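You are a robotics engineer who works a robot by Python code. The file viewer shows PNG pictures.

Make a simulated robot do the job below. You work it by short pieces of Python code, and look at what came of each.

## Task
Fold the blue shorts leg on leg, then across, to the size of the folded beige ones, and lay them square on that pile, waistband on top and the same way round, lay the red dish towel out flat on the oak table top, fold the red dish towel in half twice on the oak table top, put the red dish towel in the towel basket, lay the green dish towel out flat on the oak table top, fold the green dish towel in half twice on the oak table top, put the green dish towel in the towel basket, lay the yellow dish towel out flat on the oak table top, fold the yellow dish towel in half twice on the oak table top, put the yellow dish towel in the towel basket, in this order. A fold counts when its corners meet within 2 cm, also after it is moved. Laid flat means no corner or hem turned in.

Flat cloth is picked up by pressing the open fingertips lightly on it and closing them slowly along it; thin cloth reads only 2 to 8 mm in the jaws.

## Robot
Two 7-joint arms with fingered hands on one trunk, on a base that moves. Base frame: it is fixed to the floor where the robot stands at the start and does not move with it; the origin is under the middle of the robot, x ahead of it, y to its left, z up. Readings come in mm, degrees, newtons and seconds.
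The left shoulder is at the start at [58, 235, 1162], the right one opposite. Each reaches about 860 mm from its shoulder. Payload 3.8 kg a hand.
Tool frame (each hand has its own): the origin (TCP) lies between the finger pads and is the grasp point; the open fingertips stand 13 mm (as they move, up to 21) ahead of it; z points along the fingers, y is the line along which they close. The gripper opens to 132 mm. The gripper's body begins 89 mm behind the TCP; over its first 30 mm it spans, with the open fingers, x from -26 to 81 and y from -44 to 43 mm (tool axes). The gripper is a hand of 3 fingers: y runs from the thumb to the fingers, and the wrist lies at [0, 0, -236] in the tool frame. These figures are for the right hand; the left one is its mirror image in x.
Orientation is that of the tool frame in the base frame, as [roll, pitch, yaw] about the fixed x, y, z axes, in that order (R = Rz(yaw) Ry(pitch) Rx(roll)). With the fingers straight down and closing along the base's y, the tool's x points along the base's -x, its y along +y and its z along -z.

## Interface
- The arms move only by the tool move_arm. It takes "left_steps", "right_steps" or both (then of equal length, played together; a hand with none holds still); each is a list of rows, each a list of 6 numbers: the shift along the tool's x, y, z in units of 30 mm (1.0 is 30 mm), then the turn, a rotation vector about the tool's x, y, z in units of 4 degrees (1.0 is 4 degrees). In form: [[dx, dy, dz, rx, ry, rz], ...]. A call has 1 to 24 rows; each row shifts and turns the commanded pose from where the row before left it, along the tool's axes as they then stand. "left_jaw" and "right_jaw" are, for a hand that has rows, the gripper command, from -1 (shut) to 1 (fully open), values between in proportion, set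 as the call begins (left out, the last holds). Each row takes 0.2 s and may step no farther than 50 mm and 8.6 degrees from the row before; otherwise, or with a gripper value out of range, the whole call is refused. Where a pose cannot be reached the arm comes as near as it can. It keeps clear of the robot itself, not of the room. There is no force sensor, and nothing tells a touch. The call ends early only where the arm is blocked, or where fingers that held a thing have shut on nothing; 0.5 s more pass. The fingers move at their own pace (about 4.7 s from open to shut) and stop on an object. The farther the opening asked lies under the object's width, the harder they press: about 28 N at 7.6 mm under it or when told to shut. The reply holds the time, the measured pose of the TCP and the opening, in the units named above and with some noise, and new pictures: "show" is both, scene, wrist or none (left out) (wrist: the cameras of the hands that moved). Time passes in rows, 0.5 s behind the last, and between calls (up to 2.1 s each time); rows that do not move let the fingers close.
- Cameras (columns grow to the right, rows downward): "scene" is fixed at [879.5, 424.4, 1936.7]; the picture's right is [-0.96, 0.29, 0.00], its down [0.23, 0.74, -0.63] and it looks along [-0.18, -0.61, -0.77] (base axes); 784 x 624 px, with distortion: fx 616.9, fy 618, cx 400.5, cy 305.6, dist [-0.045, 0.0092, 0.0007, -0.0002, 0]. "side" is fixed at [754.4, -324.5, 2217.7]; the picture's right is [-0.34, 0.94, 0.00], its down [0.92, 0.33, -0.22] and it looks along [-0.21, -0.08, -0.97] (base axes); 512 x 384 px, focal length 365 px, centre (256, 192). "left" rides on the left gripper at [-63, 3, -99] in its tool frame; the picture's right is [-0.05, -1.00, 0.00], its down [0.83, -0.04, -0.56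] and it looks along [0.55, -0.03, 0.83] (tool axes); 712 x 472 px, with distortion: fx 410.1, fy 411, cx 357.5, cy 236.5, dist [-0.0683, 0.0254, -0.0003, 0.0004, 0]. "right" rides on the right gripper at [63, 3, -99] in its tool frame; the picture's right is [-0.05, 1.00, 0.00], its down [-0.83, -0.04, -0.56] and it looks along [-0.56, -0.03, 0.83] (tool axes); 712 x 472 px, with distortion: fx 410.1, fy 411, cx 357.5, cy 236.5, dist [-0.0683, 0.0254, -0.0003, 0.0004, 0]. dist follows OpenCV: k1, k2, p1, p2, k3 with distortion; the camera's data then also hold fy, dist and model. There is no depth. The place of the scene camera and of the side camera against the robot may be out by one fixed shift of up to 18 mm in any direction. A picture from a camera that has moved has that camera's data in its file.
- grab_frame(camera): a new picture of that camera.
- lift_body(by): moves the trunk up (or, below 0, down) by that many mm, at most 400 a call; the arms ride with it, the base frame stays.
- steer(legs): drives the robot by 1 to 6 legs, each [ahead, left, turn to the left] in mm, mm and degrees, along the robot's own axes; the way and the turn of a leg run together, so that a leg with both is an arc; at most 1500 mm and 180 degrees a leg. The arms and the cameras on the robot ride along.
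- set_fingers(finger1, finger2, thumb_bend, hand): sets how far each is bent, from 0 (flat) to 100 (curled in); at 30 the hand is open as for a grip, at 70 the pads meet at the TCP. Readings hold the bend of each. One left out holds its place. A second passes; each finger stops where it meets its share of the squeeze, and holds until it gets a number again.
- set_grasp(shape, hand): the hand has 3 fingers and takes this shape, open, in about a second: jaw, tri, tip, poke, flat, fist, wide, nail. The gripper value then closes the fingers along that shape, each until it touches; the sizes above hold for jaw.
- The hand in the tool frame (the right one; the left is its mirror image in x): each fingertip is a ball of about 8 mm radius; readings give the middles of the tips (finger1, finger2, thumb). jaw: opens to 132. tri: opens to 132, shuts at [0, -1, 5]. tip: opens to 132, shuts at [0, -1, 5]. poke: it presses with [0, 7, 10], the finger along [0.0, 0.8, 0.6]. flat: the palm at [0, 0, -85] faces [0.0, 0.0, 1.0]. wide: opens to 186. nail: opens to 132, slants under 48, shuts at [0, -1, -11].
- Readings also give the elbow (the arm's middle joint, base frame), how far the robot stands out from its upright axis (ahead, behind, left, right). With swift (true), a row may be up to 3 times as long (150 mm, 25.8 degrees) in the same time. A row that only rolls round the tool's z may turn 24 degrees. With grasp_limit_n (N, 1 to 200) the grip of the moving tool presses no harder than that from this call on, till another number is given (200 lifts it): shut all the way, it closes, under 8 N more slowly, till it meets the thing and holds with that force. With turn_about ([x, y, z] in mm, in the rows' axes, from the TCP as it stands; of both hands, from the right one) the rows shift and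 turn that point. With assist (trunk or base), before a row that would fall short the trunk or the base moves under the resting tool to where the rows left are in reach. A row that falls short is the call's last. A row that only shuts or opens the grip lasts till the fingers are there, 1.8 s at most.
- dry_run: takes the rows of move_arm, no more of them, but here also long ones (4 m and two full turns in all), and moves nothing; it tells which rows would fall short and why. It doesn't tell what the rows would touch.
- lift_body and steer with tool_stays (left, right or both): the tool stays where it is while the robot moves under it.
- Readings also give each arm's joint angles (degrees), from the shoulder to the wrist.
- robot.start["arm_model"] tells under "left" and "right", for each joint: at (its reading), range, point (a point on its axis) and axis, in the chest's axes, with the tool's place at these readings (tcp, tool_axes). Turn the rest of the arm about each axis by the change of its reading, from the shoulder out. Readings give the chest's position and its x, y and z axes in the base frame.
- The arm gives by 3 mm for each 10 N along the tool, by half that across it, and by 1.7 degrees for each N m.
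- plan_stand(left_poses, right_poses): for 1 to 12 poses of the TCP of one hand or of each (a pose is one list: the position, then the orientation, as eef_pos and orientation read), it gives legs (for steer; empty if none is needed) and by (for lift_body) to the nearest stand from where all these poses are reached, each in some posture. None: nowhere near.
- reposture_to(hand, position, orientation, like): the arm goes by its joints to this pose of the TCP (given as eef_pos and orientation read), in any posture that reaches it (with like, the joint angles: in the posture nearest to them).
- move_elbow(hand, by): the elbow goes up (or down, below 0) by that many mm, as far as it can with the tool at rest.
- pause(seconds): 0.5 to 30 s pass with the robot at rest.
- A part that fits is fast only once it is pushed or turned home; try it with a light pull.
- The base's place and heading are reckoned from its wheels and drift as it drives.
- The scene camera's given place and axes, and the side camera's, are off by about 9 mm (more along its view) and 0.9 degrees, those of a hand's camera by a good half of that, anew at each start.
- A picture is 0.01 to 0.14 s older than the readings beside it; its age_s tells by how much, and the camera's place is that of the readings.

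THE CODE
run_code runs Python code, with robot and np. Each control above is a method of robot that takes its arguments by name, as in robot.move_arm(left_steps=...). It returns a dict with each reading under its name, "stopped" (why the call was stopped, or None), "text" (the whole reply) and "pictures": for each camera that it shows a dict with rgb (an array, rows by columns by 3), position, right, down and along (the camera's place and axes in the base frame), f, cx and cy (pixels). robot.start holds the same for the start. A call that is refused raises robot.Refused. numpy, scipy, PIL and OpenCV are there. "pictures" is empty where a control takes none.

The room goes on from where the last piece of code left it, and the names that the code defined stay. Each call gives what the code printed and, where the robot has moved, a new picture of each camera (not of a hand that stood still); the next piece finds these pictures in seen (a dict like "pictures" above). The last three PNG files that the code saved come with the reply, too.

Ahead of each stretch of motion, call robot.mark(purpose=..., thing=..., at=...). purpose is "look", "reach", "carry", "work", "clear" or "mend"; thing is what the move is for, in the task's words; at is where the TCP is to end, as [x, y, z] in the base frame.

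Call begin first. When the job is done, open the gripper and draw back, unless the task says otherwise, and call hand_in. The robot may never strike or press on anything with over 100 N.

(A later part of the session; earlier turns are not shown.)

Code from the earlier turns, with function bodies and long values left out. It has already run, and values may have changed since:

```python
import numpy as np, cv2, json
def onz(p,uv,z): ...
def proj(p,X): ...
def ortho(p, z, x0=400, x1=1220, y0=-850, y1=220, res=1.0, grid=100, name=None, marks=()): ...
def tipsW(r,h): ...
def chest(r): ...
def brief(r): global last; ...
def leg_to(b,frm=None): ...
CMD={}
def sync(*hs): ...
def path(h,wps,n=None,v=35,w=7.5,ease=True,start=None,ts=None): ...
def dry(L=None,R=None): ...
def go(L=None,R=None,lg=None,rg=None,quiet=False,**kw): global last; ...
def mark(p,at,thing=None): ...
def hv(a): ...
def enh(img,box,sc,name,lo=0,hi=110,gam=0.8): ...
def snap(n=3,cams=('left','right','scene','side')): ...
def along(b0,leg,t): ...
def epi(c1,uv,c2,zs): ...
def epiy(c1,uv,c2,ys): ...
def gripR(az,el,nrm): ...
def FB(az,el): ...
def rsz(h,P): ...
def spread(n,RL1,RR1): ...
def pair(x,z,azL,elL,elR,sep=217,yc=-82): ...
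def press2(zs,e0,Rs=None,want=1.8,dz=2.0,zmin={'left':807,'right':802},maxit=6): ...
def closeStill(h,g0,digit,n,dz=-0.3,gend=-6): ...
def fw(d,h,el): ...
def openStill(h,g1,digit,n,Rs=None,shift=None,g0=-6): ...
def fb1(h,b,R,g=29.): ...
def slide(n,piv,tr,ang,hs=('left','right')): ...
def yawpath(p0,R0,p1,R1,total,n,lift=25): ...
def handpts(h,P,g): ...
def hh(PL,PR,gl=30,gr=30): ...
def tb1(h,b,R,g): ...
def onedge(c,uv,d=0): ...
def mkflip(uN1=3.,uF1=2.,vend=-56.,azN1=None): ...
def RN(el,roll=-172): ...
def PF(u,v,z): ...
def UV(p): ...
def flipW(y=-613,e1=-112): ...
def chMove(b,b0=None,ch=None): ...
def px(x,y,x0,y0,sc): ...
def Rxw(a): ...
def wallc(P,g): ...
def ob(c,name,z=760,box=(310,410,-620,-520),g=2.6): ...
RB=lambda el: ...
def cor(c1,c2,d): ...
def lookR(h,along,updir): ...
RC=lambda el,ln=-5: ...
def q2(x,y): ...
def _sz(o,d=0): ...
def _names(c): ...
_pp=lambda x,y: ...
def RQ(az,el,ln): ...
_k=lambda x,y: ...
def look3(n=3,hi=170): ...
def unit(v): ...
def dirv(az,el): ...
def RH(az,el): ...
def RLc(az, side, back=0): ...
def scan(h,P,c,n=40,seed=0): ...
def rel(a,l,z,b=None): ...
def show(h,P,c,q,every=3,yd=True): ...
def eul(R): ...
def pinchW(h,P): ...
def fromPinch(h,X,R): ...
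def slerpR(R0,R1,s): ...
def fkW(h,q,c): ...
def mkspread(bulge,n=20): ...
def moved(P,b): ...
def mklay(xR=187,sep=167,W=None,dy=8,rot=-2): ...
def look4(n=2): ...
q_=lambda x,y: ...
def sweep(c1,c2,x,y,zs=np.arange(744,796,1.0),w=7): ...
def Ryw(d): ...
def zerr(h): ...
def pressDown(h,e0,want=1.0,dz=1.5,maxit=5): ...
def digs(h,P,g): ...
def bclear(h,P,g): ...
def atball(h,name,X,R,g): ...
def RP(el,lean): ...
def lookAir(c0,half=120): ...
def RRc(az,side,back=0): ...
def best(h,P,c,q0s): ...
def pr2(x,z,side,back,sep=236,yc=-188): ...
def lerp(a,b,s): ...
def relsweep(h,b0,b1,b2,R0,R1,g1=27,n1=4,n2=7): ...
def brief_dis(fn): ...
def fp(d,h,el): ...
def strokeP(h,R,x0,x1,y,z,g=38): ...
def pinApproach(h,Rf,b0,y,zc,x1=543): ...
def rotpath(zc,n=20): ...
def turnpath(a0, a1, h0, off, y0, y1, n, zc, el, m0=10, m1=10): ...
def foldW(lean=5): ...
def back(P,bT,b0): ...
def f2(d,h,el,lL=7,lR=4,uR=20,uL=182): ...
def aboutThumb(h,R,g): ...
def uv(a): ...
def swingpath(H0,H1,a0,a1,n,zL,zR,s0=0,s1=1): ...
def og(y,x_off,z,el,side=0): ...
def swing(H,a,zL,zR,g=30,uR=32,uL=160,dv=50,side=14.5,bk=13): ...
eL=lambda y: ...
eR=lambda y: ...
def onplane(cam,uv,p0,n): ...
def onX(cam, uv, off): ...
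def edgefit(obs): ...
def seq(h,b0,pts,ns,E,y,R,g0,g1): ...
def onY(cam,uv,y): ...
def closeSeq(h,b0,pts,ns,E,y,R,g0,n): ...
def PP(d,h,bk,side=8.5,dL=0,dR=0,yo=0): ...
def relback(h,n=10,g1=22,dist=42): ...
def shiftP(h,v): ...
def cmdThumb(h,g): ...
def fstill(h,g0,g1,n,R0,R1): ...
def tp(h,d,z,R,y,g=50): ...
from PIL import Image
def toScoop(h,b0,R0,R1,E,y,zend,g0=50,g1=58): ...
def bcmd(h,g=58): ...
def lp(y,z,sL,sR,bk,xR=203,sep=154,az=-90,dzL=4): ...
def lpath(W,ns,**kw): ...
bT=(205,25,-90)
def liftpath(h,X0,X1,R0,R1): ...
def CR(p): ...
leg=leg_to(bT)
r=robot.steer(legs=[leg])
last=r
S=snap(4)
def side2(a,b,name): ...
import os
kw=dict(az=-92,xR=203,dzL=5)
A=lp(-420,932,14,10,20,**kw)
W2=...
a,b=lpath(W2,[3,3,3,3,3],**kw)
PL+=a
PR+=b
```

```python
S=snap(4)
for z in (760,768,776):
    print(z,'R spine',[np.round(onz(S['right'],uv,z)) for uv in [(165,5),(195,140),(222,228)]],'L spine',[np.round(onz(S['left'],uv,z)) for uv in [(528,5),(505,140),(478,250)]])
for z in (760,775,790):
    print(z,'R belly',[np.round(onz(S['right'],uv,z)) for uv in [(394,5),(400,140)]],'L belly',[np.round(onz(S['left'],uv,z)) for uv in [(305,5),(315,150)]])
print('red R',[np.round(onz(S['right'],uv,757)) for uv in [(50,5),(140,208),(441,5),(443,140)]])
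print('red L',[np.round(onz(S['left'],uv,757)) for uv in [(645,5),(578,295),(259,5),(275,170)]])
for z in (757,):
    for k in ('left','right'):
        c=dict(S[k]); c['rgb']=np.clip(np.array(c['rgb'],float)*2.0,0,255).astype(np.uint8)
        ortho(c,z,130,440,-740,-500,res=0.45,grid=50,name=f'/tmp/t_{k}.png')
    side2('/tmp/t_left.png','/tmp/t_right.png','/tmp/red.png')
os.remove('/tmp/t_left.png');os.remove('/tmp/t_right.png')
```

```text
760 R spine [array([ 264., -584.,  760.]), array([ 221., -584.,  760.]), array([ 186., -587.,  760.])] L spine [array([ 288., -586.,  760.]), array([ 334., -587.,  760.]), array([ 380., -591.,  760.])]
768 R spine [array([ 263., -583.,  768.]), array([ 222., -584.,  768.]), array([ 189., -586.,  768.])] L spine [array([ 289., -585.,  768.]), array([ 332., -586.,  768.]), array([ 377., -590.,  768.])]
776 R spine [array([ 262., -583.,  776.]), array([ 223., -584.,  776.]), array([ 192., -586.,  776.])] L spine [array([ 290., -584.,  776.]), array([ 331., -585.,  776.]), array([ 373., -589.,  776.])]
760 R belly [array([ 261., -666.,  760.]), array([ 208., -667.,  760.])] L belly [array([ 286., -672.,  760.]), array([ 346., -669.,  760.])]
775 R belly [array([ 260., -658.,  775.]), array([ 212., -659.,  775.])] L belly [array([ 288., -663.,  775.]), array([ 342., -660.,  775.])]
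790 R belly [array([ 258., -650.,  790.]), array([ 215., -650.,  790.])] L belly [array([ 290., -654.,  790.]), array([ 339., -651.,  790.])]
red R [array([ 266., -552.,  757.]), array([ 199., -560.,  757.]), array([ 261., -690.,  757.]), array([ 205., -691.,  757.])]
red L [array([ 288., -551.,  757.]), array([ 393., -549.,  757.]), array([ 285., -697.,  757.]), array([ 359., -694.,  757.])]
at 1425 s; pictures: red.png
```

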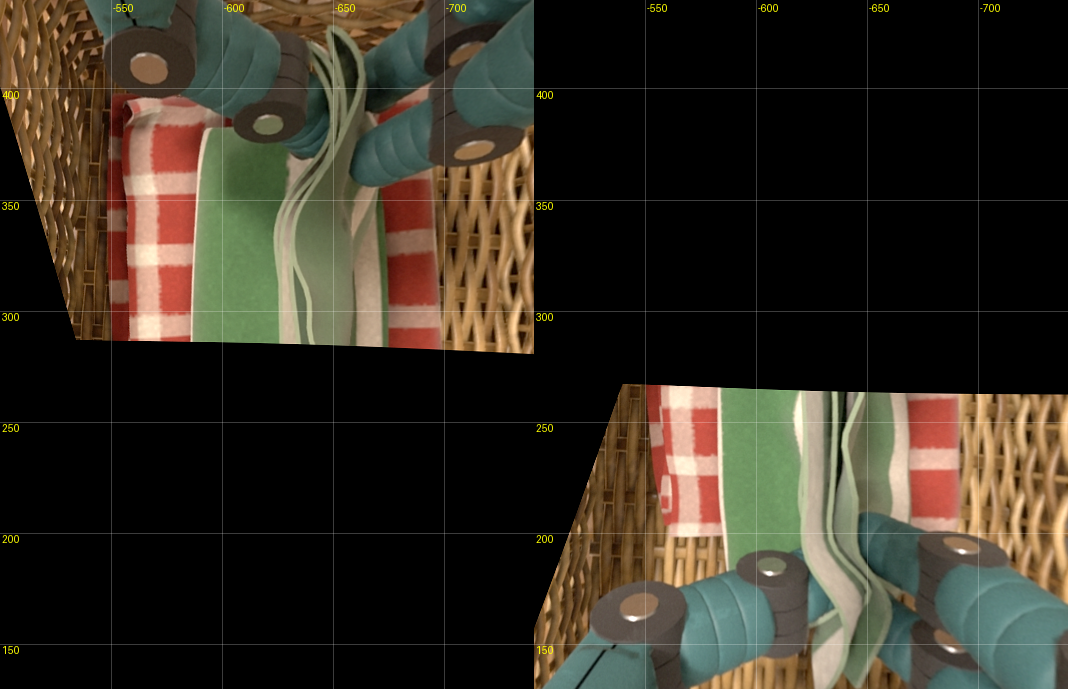

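```python
W3=[(-620,815,9,10,25),(-608,845,10,10,24),(-590,878,11,10,23),(-570,897,12,10,22),(-551,897,12,10,22)]
PL,PR=lpath(W3,[3,3,3,3],**kw)
print([bclear('left',p,8) for p in PL][::2],[bclear('right',p,8) for p in PR][::2])
mark('mend',list(PR[-1][0]))
go(PL,PR)
S=snap(4)
enh(S['right']['rgb'],(0,0,712,472),1.5,'/tmp/right.png',hi=140)
enh(S['left']['rgb'],(0,0,712,472),1.5,'/tmp/left.png',hi=110)
enh(S['scene']['rgb'],(440,160,600,290),6,'/tmp/o.png',hi=170)
```

```text
[(39, 'f2D'), (44, 'f2b'), (52, 'f2b'), (63, 'f2b'), (70, 'tD'), (64, 'tD')] [(40, 'tP'), (39, 'tP'), (46, 'tP'), (57, 'tP'), (62, 'tD'), (56, 'tD')]
t 1427.5 stopped None base [203.7, 25.2, -88.3] chest [205.5, 11.1, 1146.7] trunk [-442.0, 40.0]
  left [357.6, -555.0, 906.7] [157.5, 11.1, -6.7] gap 0.0 q [ 78.  56. -53.  99.  70. -74.  52.] el [ 637. -278. 1091.]
  right [202.7, -548.7, 902.0] [157.6, -9.0, 1.8] gap 0.0 q [ 86.  38. -59.  94.  59. -83.  73.] el [-109. -346. 1082.]
  err left [-0.4  1.  -0.4] [-0.1 -0.  -0.1] gap 0.0 tipz [906.6 901.7 898.5]
  err right [ 0.6  0.1 -0.3] [-0.1  0.3  0. ] gap 0.0 tipz [900.4 896.4 895.8]
at 1428 s; pictures: scene, right, left, side, right.png, left.png, o.png
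```

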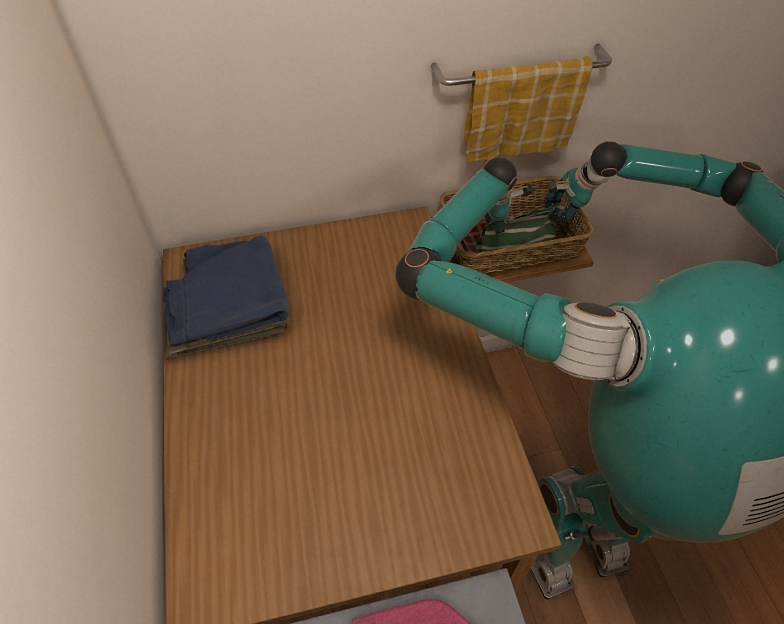

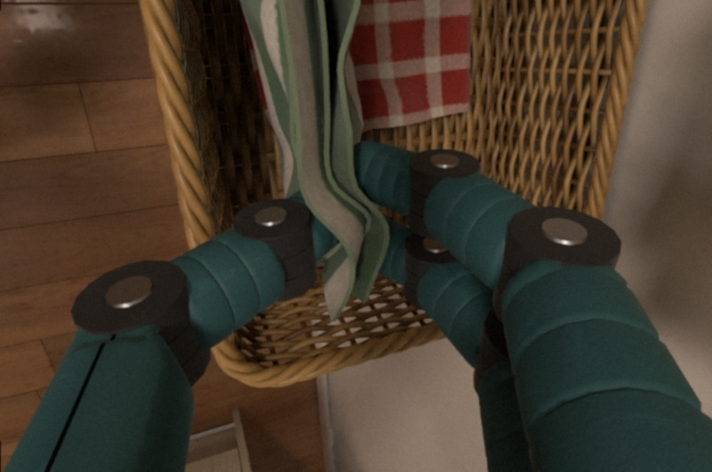

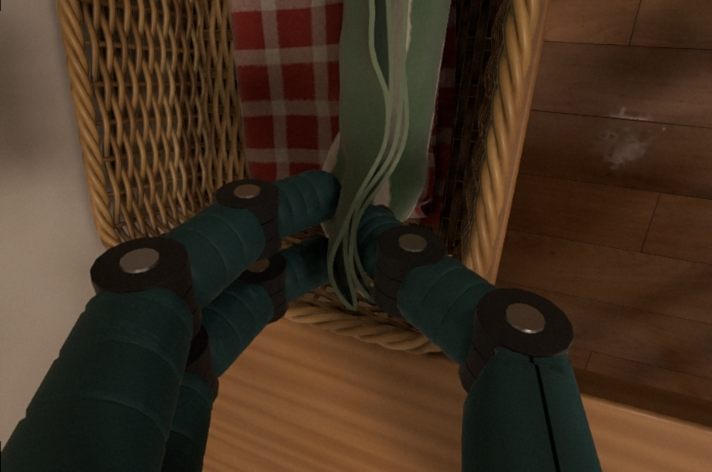

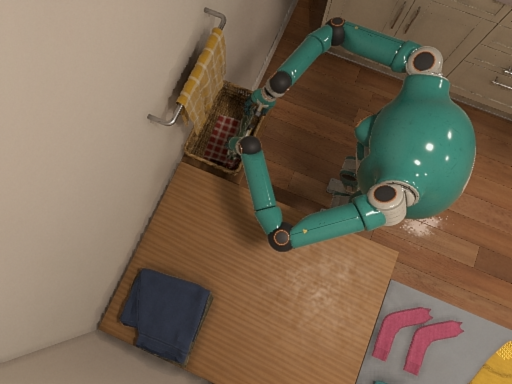

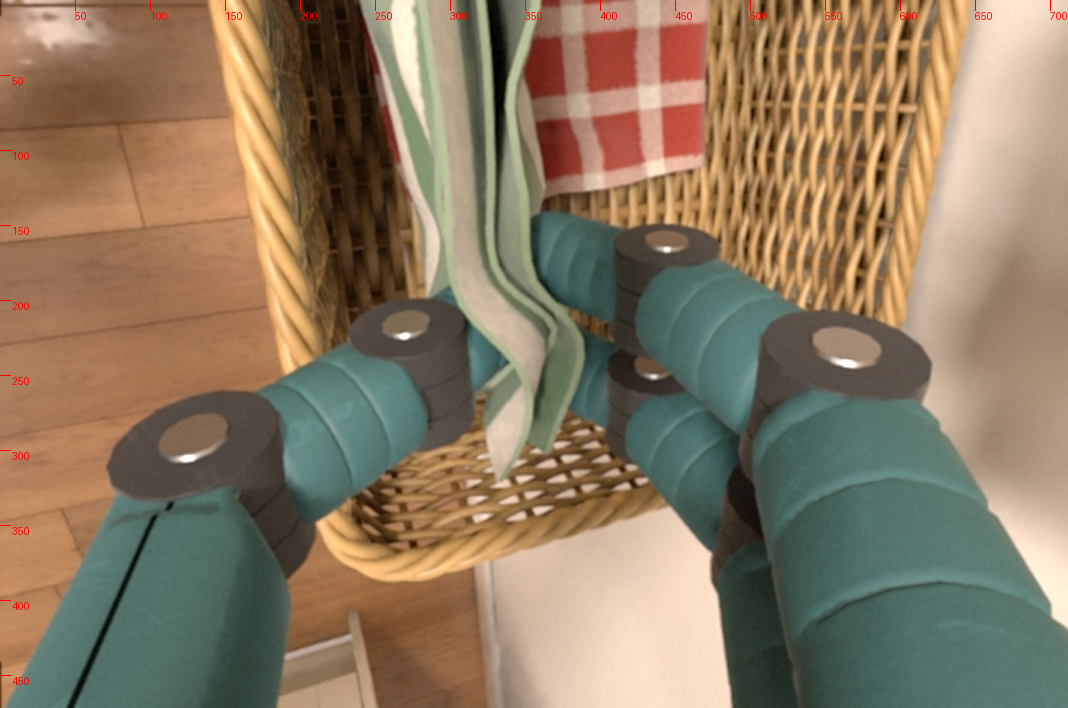

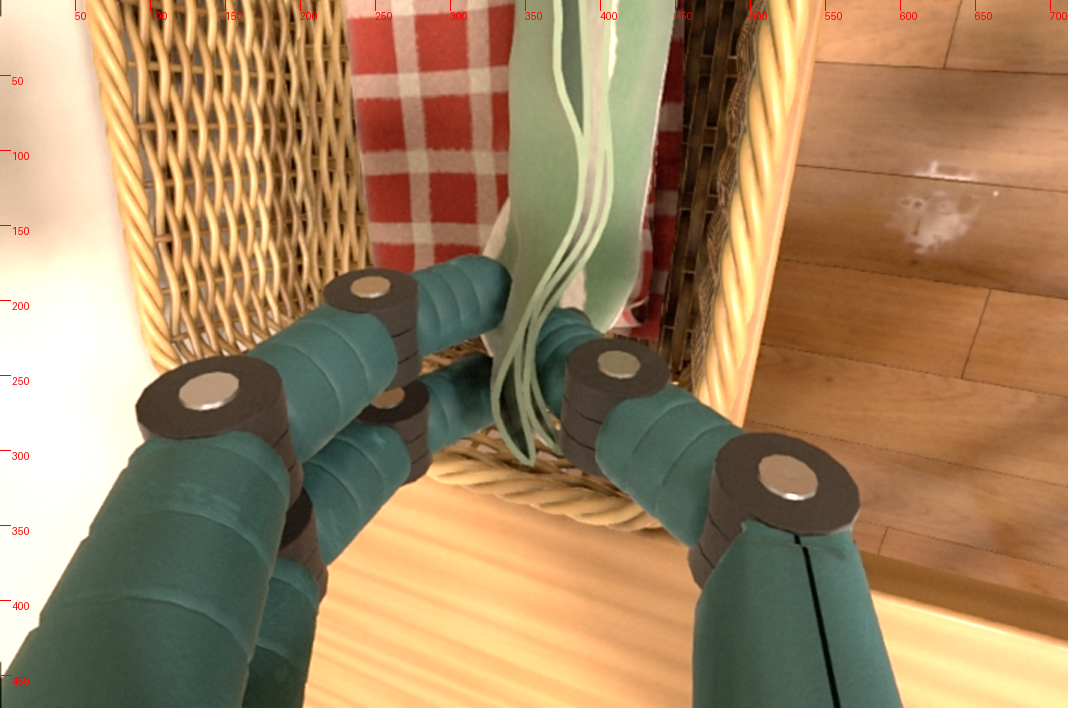

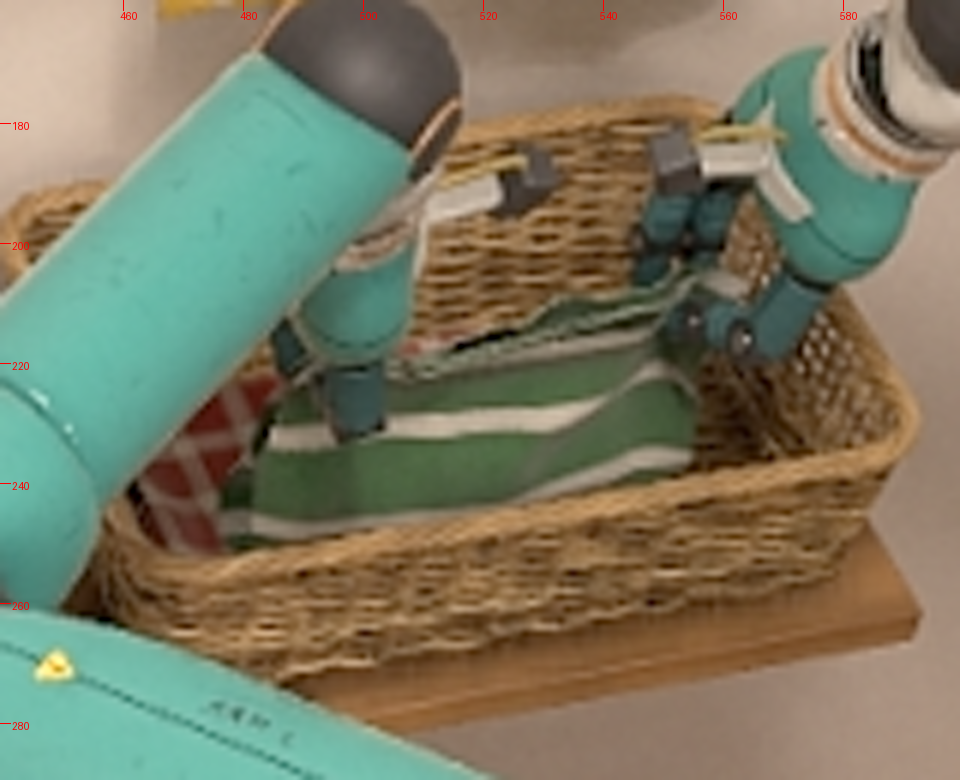

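```python
for z in (770,778,786):
    print(z,'L spine',[np.round(onz(S['left'],uv,z)) for uv in [(448,5),(434,120),(425,190)]],'R',[np.round(onz(S['right'],uv,z)) for uv in [(240,5),(268,110),(284,190)]])
print('red L',[np.round(onz(S['left'],uv,757)) for uv in [(456,20),(440,215),(230,5),(244,150)]],'red R',[np.round(onz(S['right'],uv,757)) for uv in [(245,30),(264,105),(470,5),(468,108)]])
```

```text
770 L spine [array([ 273., -552.,  770.]), array([ 332., -555.,  770.]), array([ 373., -557.,  770.])] R [array([ 270., -545.,  770.]), array([ 219., -551.,  770.]), array([ 173., -554.,  770.])]
778 L spine [array([ 275., -551.,  778.]), array([ 332., -554.,  778.]), array([ 371., -556.,  778.])] R [array([ 269., -544.,  778.]), array([ 220., -550.,  778.]), array([ 175., -552.,  778.])]
786 L spine [array([ 276., -549.,  786.]), array([ 331., -552.,  786.]), array([ 369., -554.,  786.])] R [array([ 268., -543.,  786.]), array([ 220., -549.,  786.]), array([ 178., -551.,  786.])]
red L [array([ 279., -549.,  757.]), array([ 392., -549.,  757.]), array([ 265., -699.,  757.]), array([ 361., -696.,  757.])] red R [array([ 259., -547.,  757.]), array([ 220., -552.,  757.]), array([ 267., -688.,  757.]), array([ 203., -689.,  757.])]
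at 1428 s; pictures: none, as the robot has not moved
```

```python
W4=[(-551,897,12,10,22),(-551,880,12,10,21),(-560,870,11.5,10,20),(-585,849,10.5,10,18),(-610,825,9.5,9.5,17),(-633,801,8.5,9,16),(-648,787,8,8.5,16)]
PL,PR=lpath(W4,[2,2,3,3,3,3],**kw)
print([bclear('left',p,8) for p in PL][::2],[bclear('right',p,8) for p in PR][::2],hh(PL,PR,0,0))
mark('carry',list(PR[-1][0]))
go(PL,PR)
def lookB(n=4):
    global S
    S=snap(n)
    enh(S['right']['rgb'],(0,0,712,472),1.5,'/tmp/right.png',hi=120)
    enh(S['left']['rgb'],(0,0,712,472),1.5,'/tmp/left.png',hi=100)
    enh(S['scene']['rgb'],(440,160,600,290),6,'/tmp/t1.png',hi=170)
    enh(S['side']['rgb'],(180,80,280,180),7.8,'/tmp/t2.png',hi=170)
    side2('/tmp/t1.png','/tmp/t2.png','/tmp/o.png'); os.remove('/tmp/t1.png'); os.remove('/tmp/t2.png')
lookB()
```

```text
[(53, 'tD'), (45, 'tD'), (43, 'tP'), (40, 'tP'), (41, 'f2D'), (38, 'f2D'), (37, 'f2P'), (28, 'f2P')] [(46, 'tb'), (37, 'tD'), (37, 'tD'), (31, 'tP'), (34, 'tP'), (46, 'tP'), (47, 'f2P'), (36, 'f2P')] [25, 25, 25, 24, 23, 23, 22, 21, 20, 19, 18, 17, 16, 15, 15, 14]
t 1431.5 stopped None base [203.7, 25.2, -88.3] chest [205.2, 10.7, 1145.7] trunk [-442.0, 40.0]
  left [357.5, -652.5, 797.1] [163.7, 7.6, -4.2] gap 0.0 q [ 82.  34. -58.  54.  70. -68.  30.] el [ 528. -324. 1054.]
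  right [203.2, -646.3, 791.9] [163.9, -8.1, 0.5] gap 0.0 q [ 87.  20. -61.  47.  64. -68.  46.] el [ -14. -349. 1054.]
  err left [-0.1  1.  -0.1] [-0.2 -0.1  0. ] gap 0.0 tipz [795.3 791.9 789. ]
  err right [ 1.   0.1 -0.6] [0.1 0.1 0.2] gap 0.0 tipz [789.3 785.6 786.3]
at 1431 s; pictures: scene, right, left, side, right.png, left.png, o.png
```

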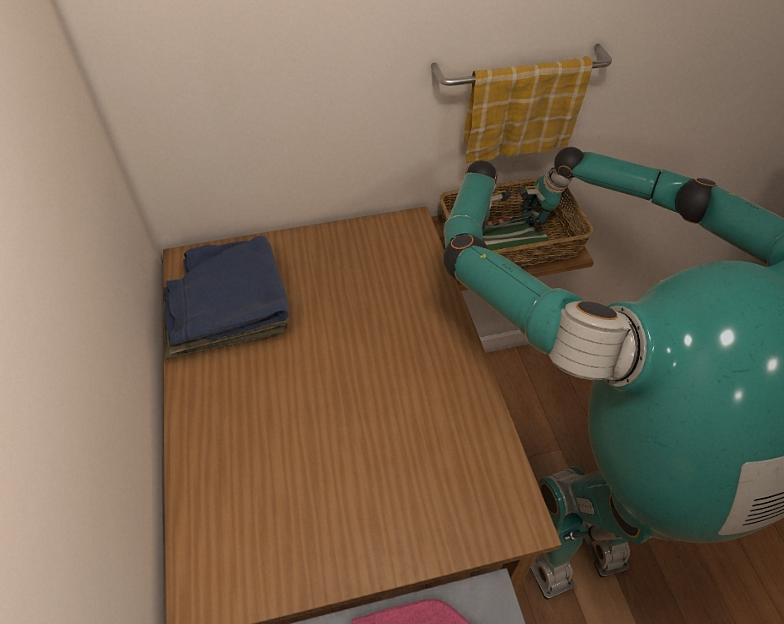

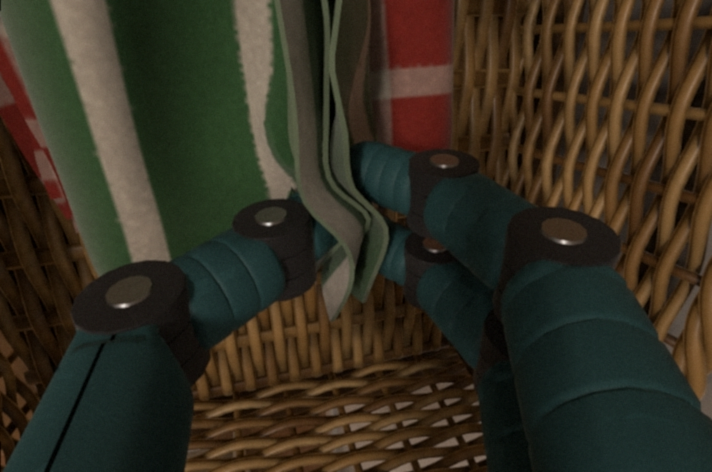

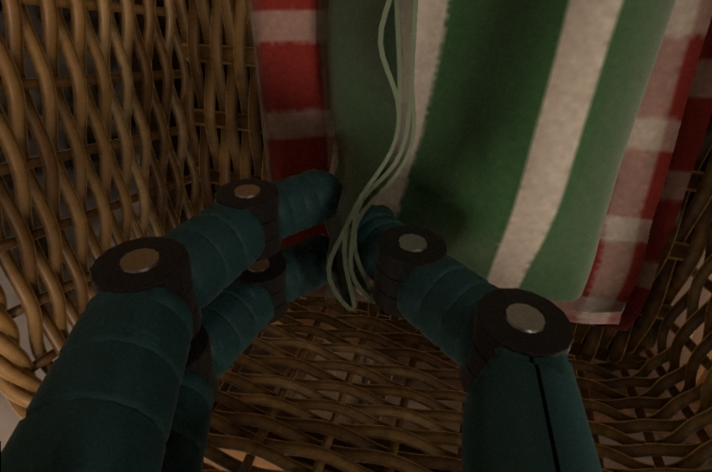

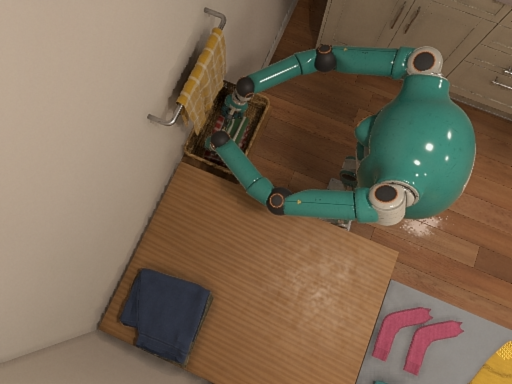

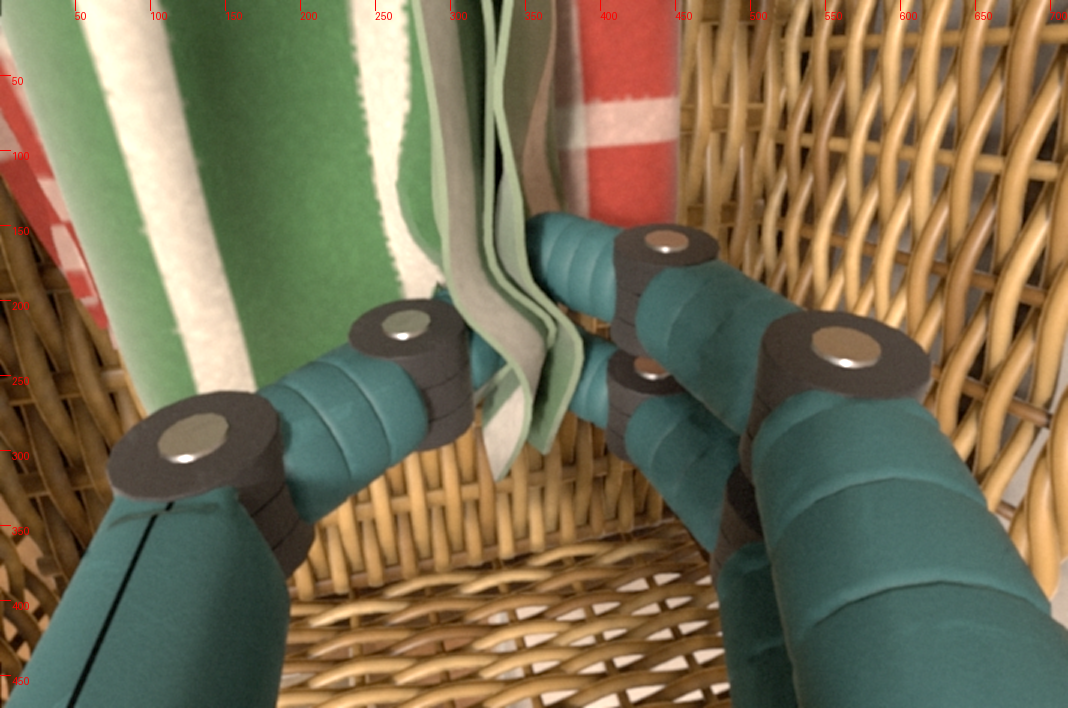

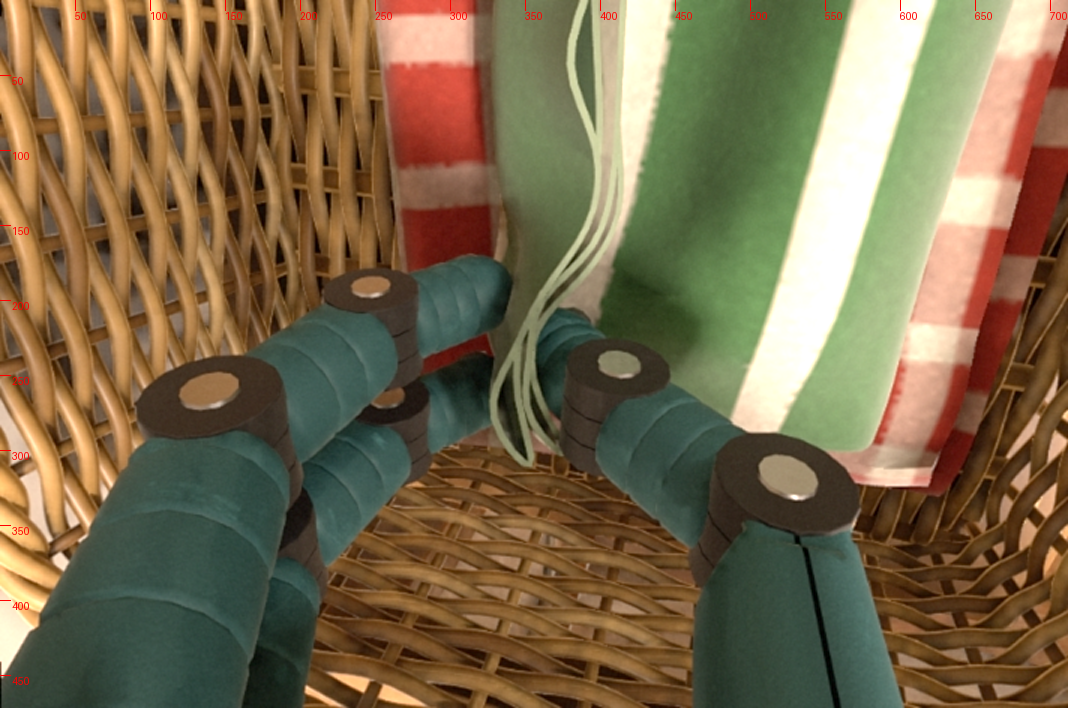

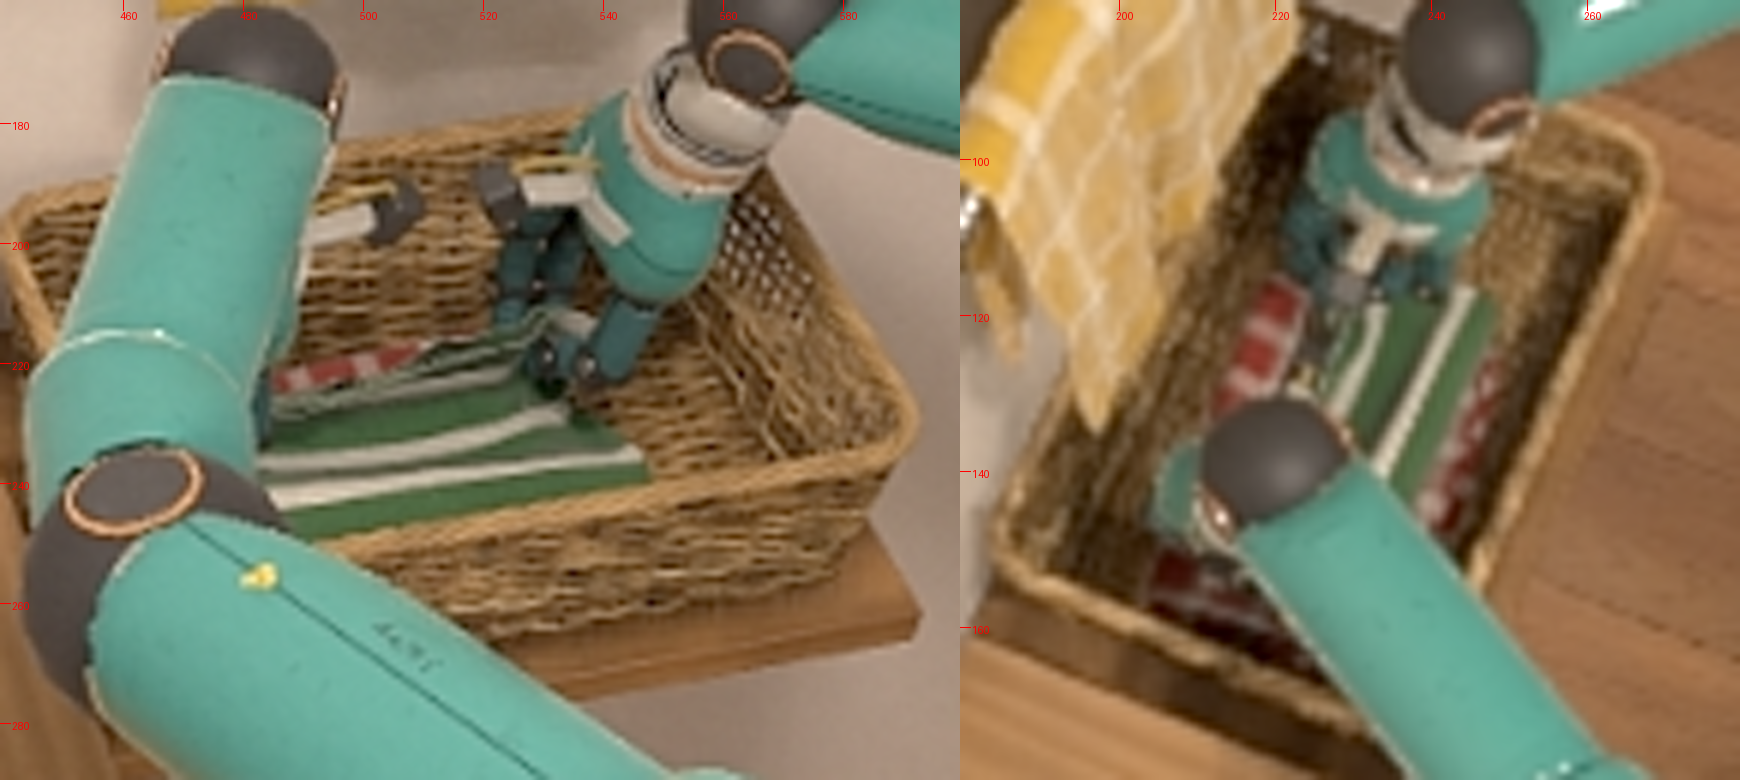

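```python
print(S['left']['position'],S['right']['position'])
for z in (757,765,775,785):
    print(z,'L',[np.round(onz(S['left'],uv,z))[:2] for uv in [(447,20),(560,20),(615,20),(665,20),(490,280),(525,282),(580,296)]],'R',[np.round(onz(S['right'],uv,z))[:2] for uv in [(236,20),(108,20),(60,20),(10,25),(165,258),(130,258),(98,275)]])
sc_=S['scene']
for nm,uv in [('B right end',(544.5,235.3)),('A right end',(532,228.5)),('B mid',(510,240)),('A mid',(510,234.5)),('red far',(500,219))]:
    print(nm,[np.round(onz(sc_,uv,z))[:2] for z in (757,765,775,785)])
sd_=S['side']
for nm,uv in [('B right end',(244,116.5)),('A right end',(233,119)),('edge corner',(248,118.5)),('red far corner',(220,115)),('B mid',(236,134)),('edge mid',(239.5,136.5))]:
    print(nm,[np.round(onz(sd_,uv,z))[:2] for z in (757,775)])
enh(S['left']['rgb'],(400,120,712,380),3.2,'/tmp/left.png',hi=80)
```

```text
[ 304.2 -618.4  900.7] [ 247.7 -624.8  893.4]
757 L [array([ 296., -630.]), array([ 295., -597.]), array([ 295., -582.]), array([ 294., -569.]), array([ 385., -604.]), array([ 383., -591.]), array([ 386., -571.])] R [array([ 256., -625.]), array([ 259., -591.]), array([ 260., -579.]), array([ 259., -567.]), array([ 185., -588.]), array([ 188., -577.]), array([ 184., -565.])]
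765 L [array([ 296., -629.]), array([ 296., -598.]), array([ 295., -584.]), array([ 295., -572.]), array([ 380., -605.]), array([ 379., -593.]), array([ 381., -574.])] R [array([ 256., -625.]), array([ 258., -593.]), array([ 259., -582.]), array([ 259., -570.]), array([ 189., -590.]), array([ 191., -580.]), array([ 187., -569.])]
775 L [array([ 297., -628.]), array([ 296., -599.]), array([ 296., -587.]), array([ 296., -575.]), array([ 374., -606.]), array([ 373., -594.]), array([ 375., -577.])] R [array([ 255., -625.]), array([ 257., -596.]), array([ 258., -585.]), array([ 258., -575.]), array([ 194., -593.]), array([ 196., -583.]), array([ 192., -573.])]
785 L [array([ 297., -627.]), array([ 297., -601.]), array([ 297., -589.]), array([ 296., -579.]), array([ 369., -607.]), array([ 368., -596.]), array([ 370., -580.])] R [array([ 254., -625.]), array([ 257., -598.]), array([ 257., -589.]), array([ 257., -579.]), array([ 198., -595.]), array([ 200., -587.]), array([ 197., -577.])]
B right end [array([ 161., -605.]), array([ 166., -598.]), array([ 172., -589.]), array([ 178., -580.])]
A right end [array([ 183., -639.]), array([ 187., -631.]), array([ 193., -622.]), array([ 199., -613.])]
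B mid [array([ 258., -614.]), array([ 262., -607.]), array([ 268., -598.]), array([ 273., -589.])]
A mid [array([ 250., -633.]), array([ 254., -626.]), array([ 260., -617.]), array([ 265., -608.])]
red far [array([ 252., -697.]), array([ 257., -690.]), array([ 262., -680.]), array([ 268., -670.])]
B right end [array([ 160., -591.]), array([ 168., -588.])]
A right end [array([ 187., -631.]), array([ 194., -627.])]
edge corner [array([ 163., -572.]), array([ 170., -569.])]
red far corner [array([ 189., -690.]), array([ 196., -686.])]
B mid [array([ 246., -595.]), array([ 253., -592.])]
edge mid [array([ 252., -577.]), array([ 258., -574.])]
at 1431 s; pictures: left.png
```

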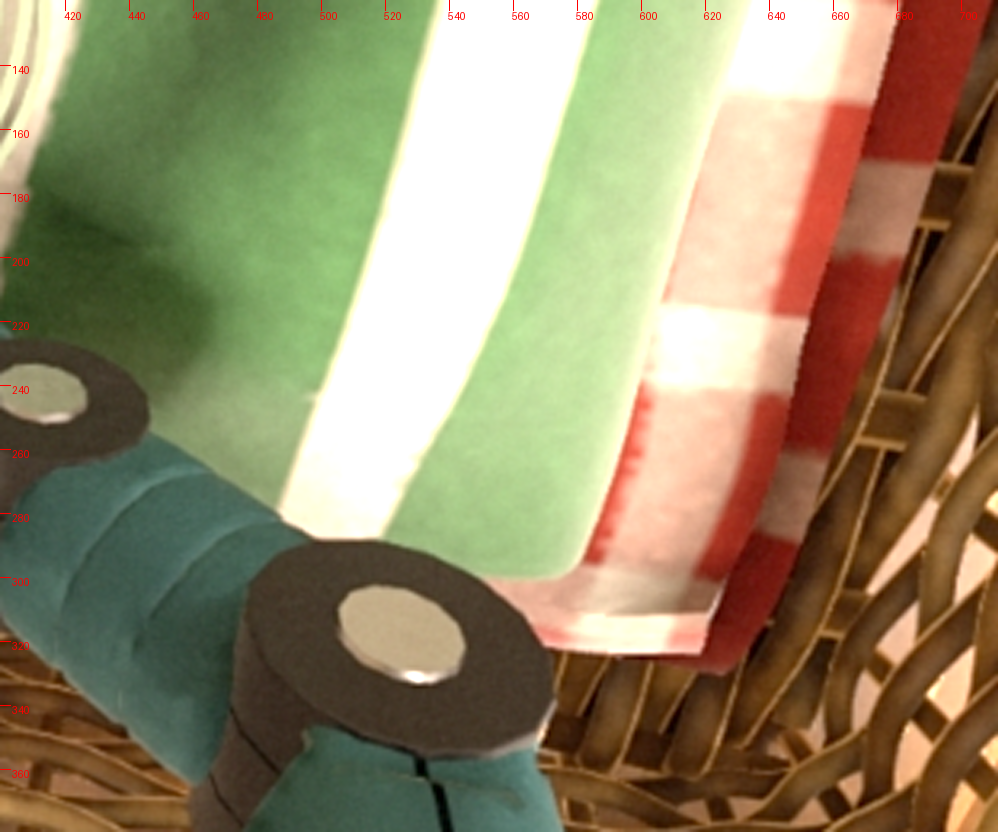

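```python
W5=[(-648,787,8,8.5,16),(-628,803,8.5,9,19),(-603,826,9.5,9.5,23),(-582,848,10.5,10,27)]
PL,PR=lpath(W5,[3,3,3],**kw)
print([bclear('left',p,8) for p in PL][::2],[bclear('right',p,8) for p in PR][::2])
mark('mend',list(PR[-1][0]))
go(PL,PR)
lookB()
```

```text
[(31, 'f2P'), (37, 'f2D'), (38, 'f2D'), (32, 'tP'), (27, 'tP')] [(38, 'f2P'), (52, 'tP'), (37, 'tP'), (23, 'tP'), (19, 'tP')]
t 1433.8 stopped None base [203.7, 25.2, -88.3] chest [205.1, 10.9, 1146.2] trunk [-442.0, 40.0]
  left [358.2, -585.1, 857.7] [152.8, 9.5, -6.6] gap 0.0 q [ 75.  52. -56.  94.  60. -66.  52.] el [ 626. -280. 1065.]
  right [202.9, -579.2, 853.1] [152.9, -8.8, 2.3] gap 0.0 q [ 83.  36. -63.  89.  51. -74.  72.] el [-102. -342. 1059.]
  err left [ 0.4  1.4 -0.4] [0.2 0.1 0.2] gap 0.0 tipz [858.  853.6 849.3]
  err right [0.8 0.2 0. ] [ 0.2  0.1 -0.2] gap 0.0 tipz [852.  848.2 846.5]
at 1434 s; pictures: scene, right, left, side, right.png, left.png, o.png
```

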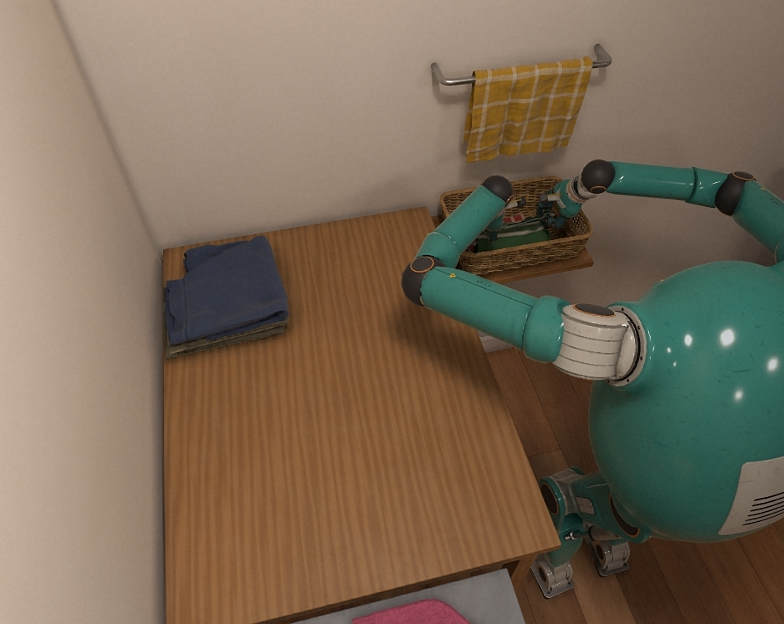

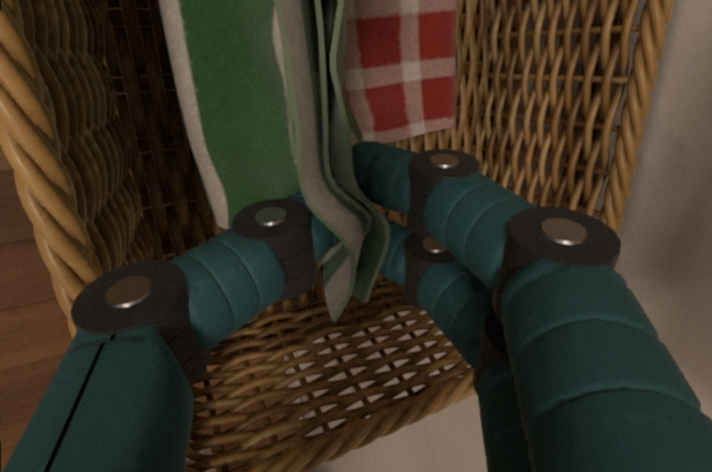

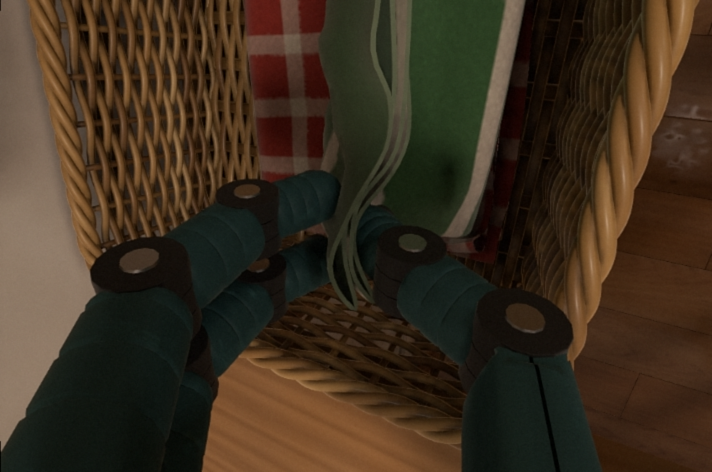

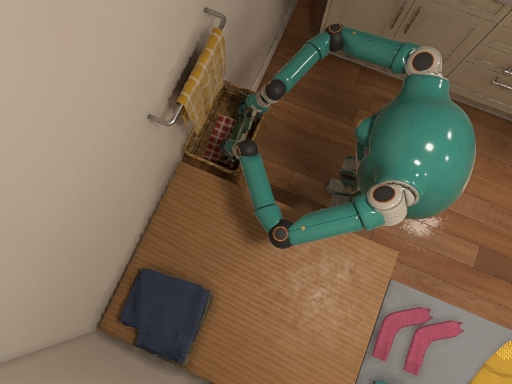

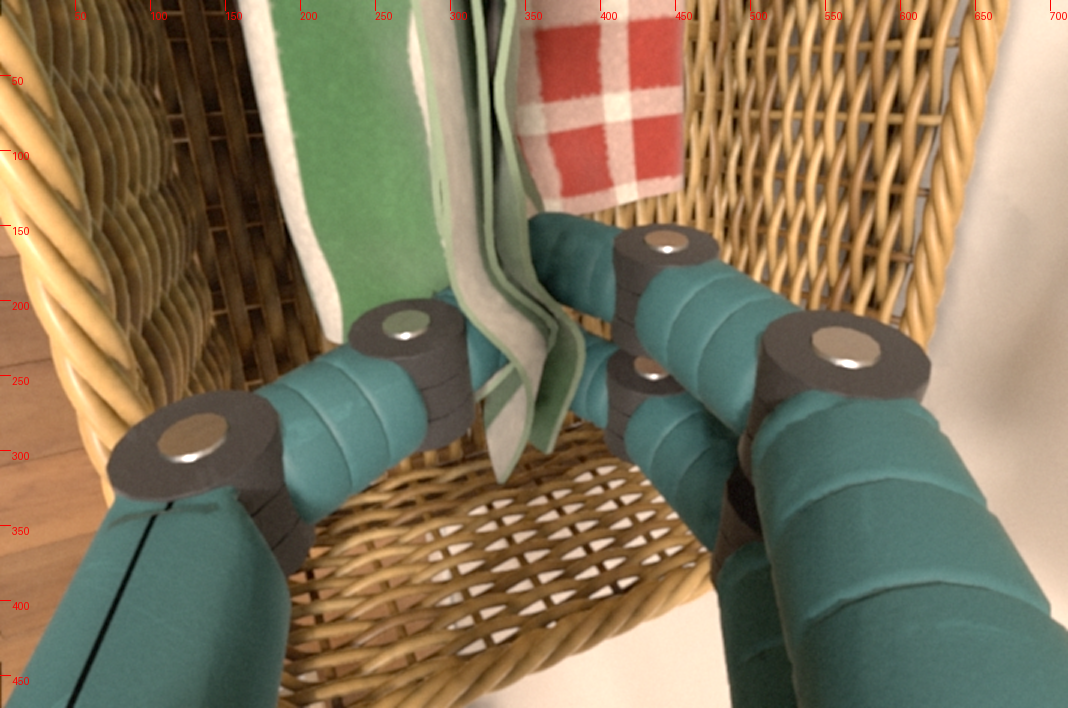

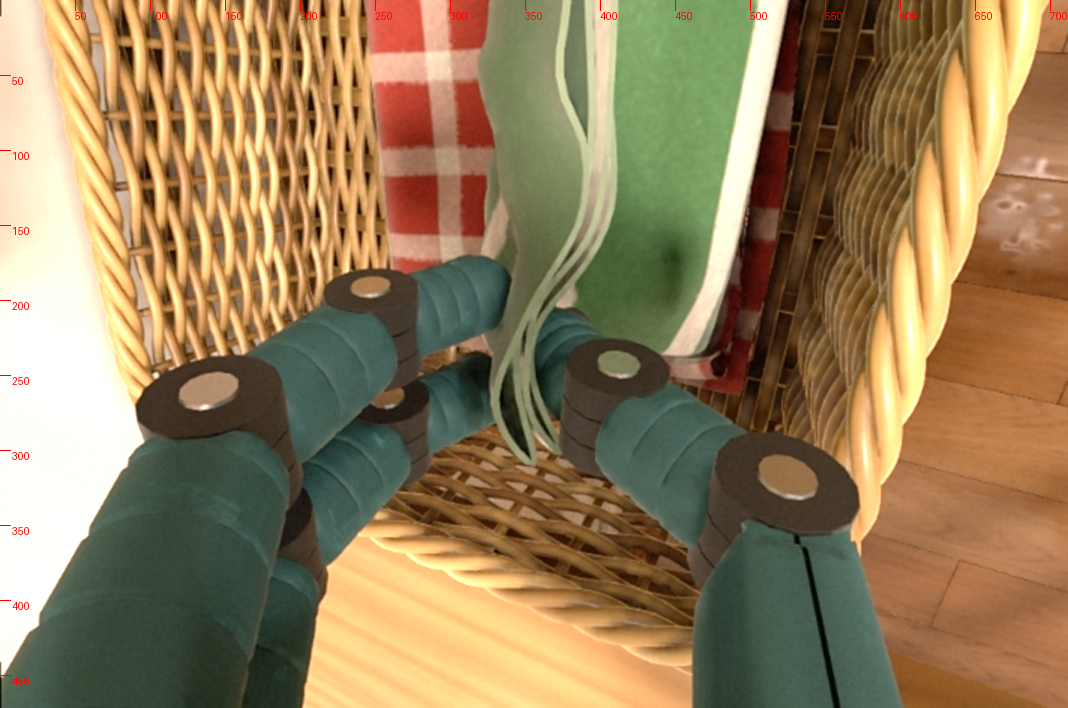

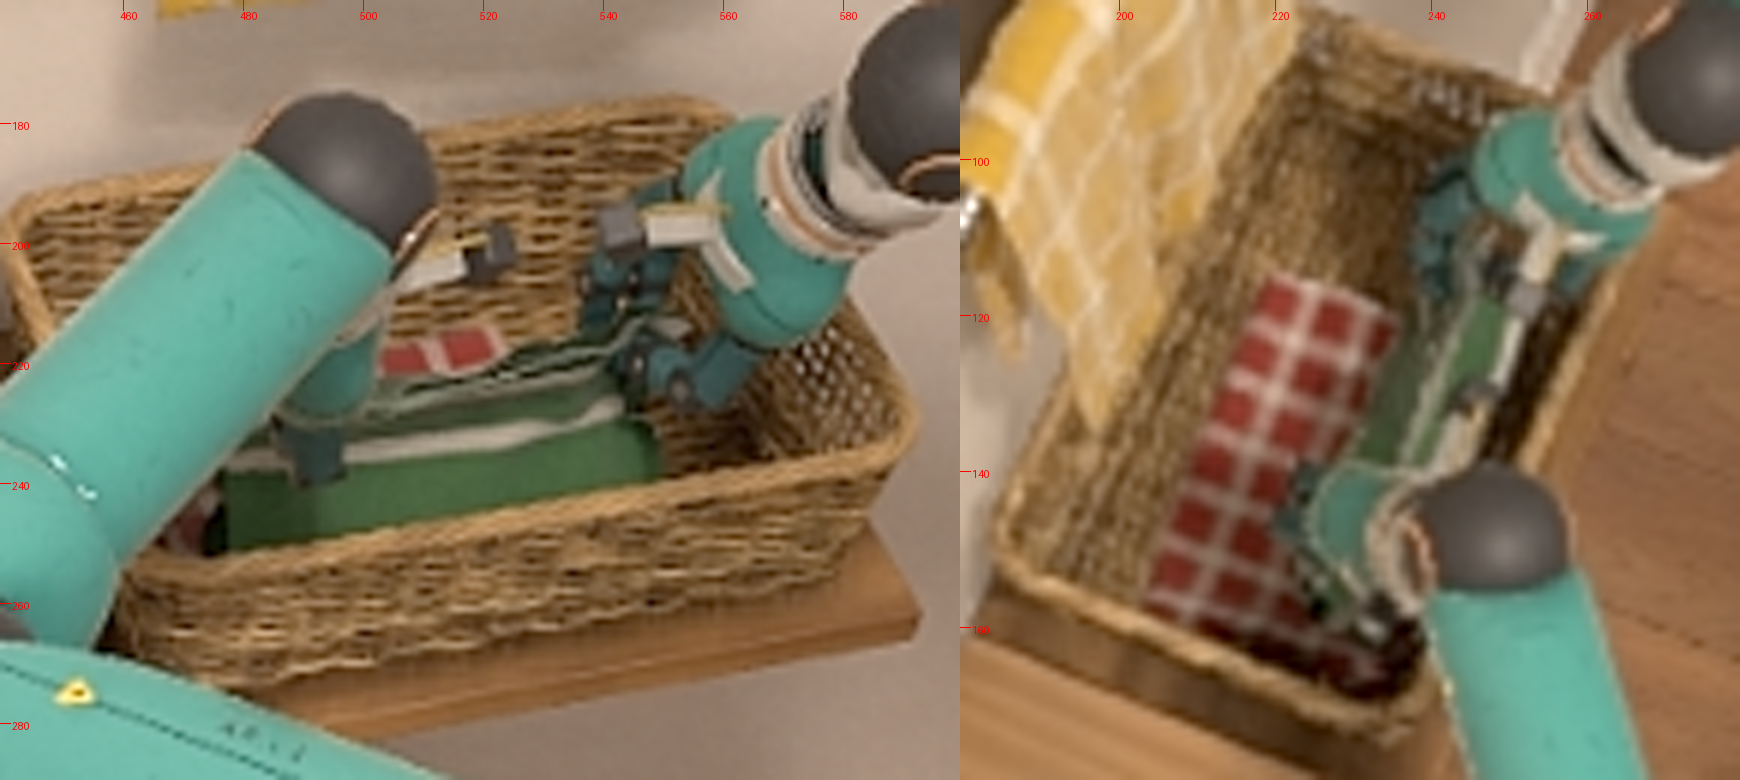

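```python
W6=[(-582,848,10.5,10,27),(-580,885,11.5,10,18),(-574,920,13,10,6)]
PL,PR=lpath(W6,[4,4],**kw)
ch=chest(last)
qL=show('left',PL,ch,last['left_joint angles'],4); qR=show('right',PR,ch,last['right_joint angles'],4)
print(hh(PL,PR,0,0))
if dry(PL,PR):
    mark('mend',list(PR[-1][0]))
    go(PL,PR)
    lookB(6)
```

```text
l 3 0.1 [ 81.  51. -55.  86.  73. -75.  45.] el [ 610. -297. 1091.] tcp [ 358. -585.  895.] 80 (155, 440, 217)
l 7 0.1 [ 88.  47. -53.  73.  85. -87.  39.] el [ 583. -316. 1115.] tcp [ 358. -580.  930.] 69 (101, 419, 174)
r 3 0.1 [ 88.  35. -59.  83.  64. -80.  65.] el [ -92. -351. 1085.] tcp [ 202. -578.  890.] 88 (155, 349, 215)
r 7 0.2 [ 93.  32. -56.  70.  77. -89.  58.] el [ -66. -359. 1111.] tcp [ 202. -573.  926.] 77 (100, 342, 172)
[23, 23, 24, 24, 25, 26, 26, 27]
every row is in reach
t 1436.0 stopped None base [203.7, 25.2, -88.3] chest [205.2, 11.0, 1146.8] trunk [-442.0, 40.0]
  left [357.7, -579.9, 929.7] [173.8, 13.0, -3.2] gap 0.0 q [ 88.  47. -54.  74.  85. -86.  39.] el [ 583. -316. 1116.]
  right [203.3, -573.3, 925.1] [173.9, -10.0, -1.2] gap 0.0 q [ 93.  31. -55.  70.  76. -89.  58.] el [ -64. -359. 1109.]
  err left [-0.3  0.5 -0.3] [-0.   0.1  0.2] gap 0.0 tipz [927.8 922.2 924.4]
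  err right [ 1.3  0.1 -0.6] [-0.  -0.1 -0.3] gap 0.0 tipz [921.7 917.2 920.6]
at 1437 s; pictures: scene, right, left, side, right.png, left.png, o.png
```

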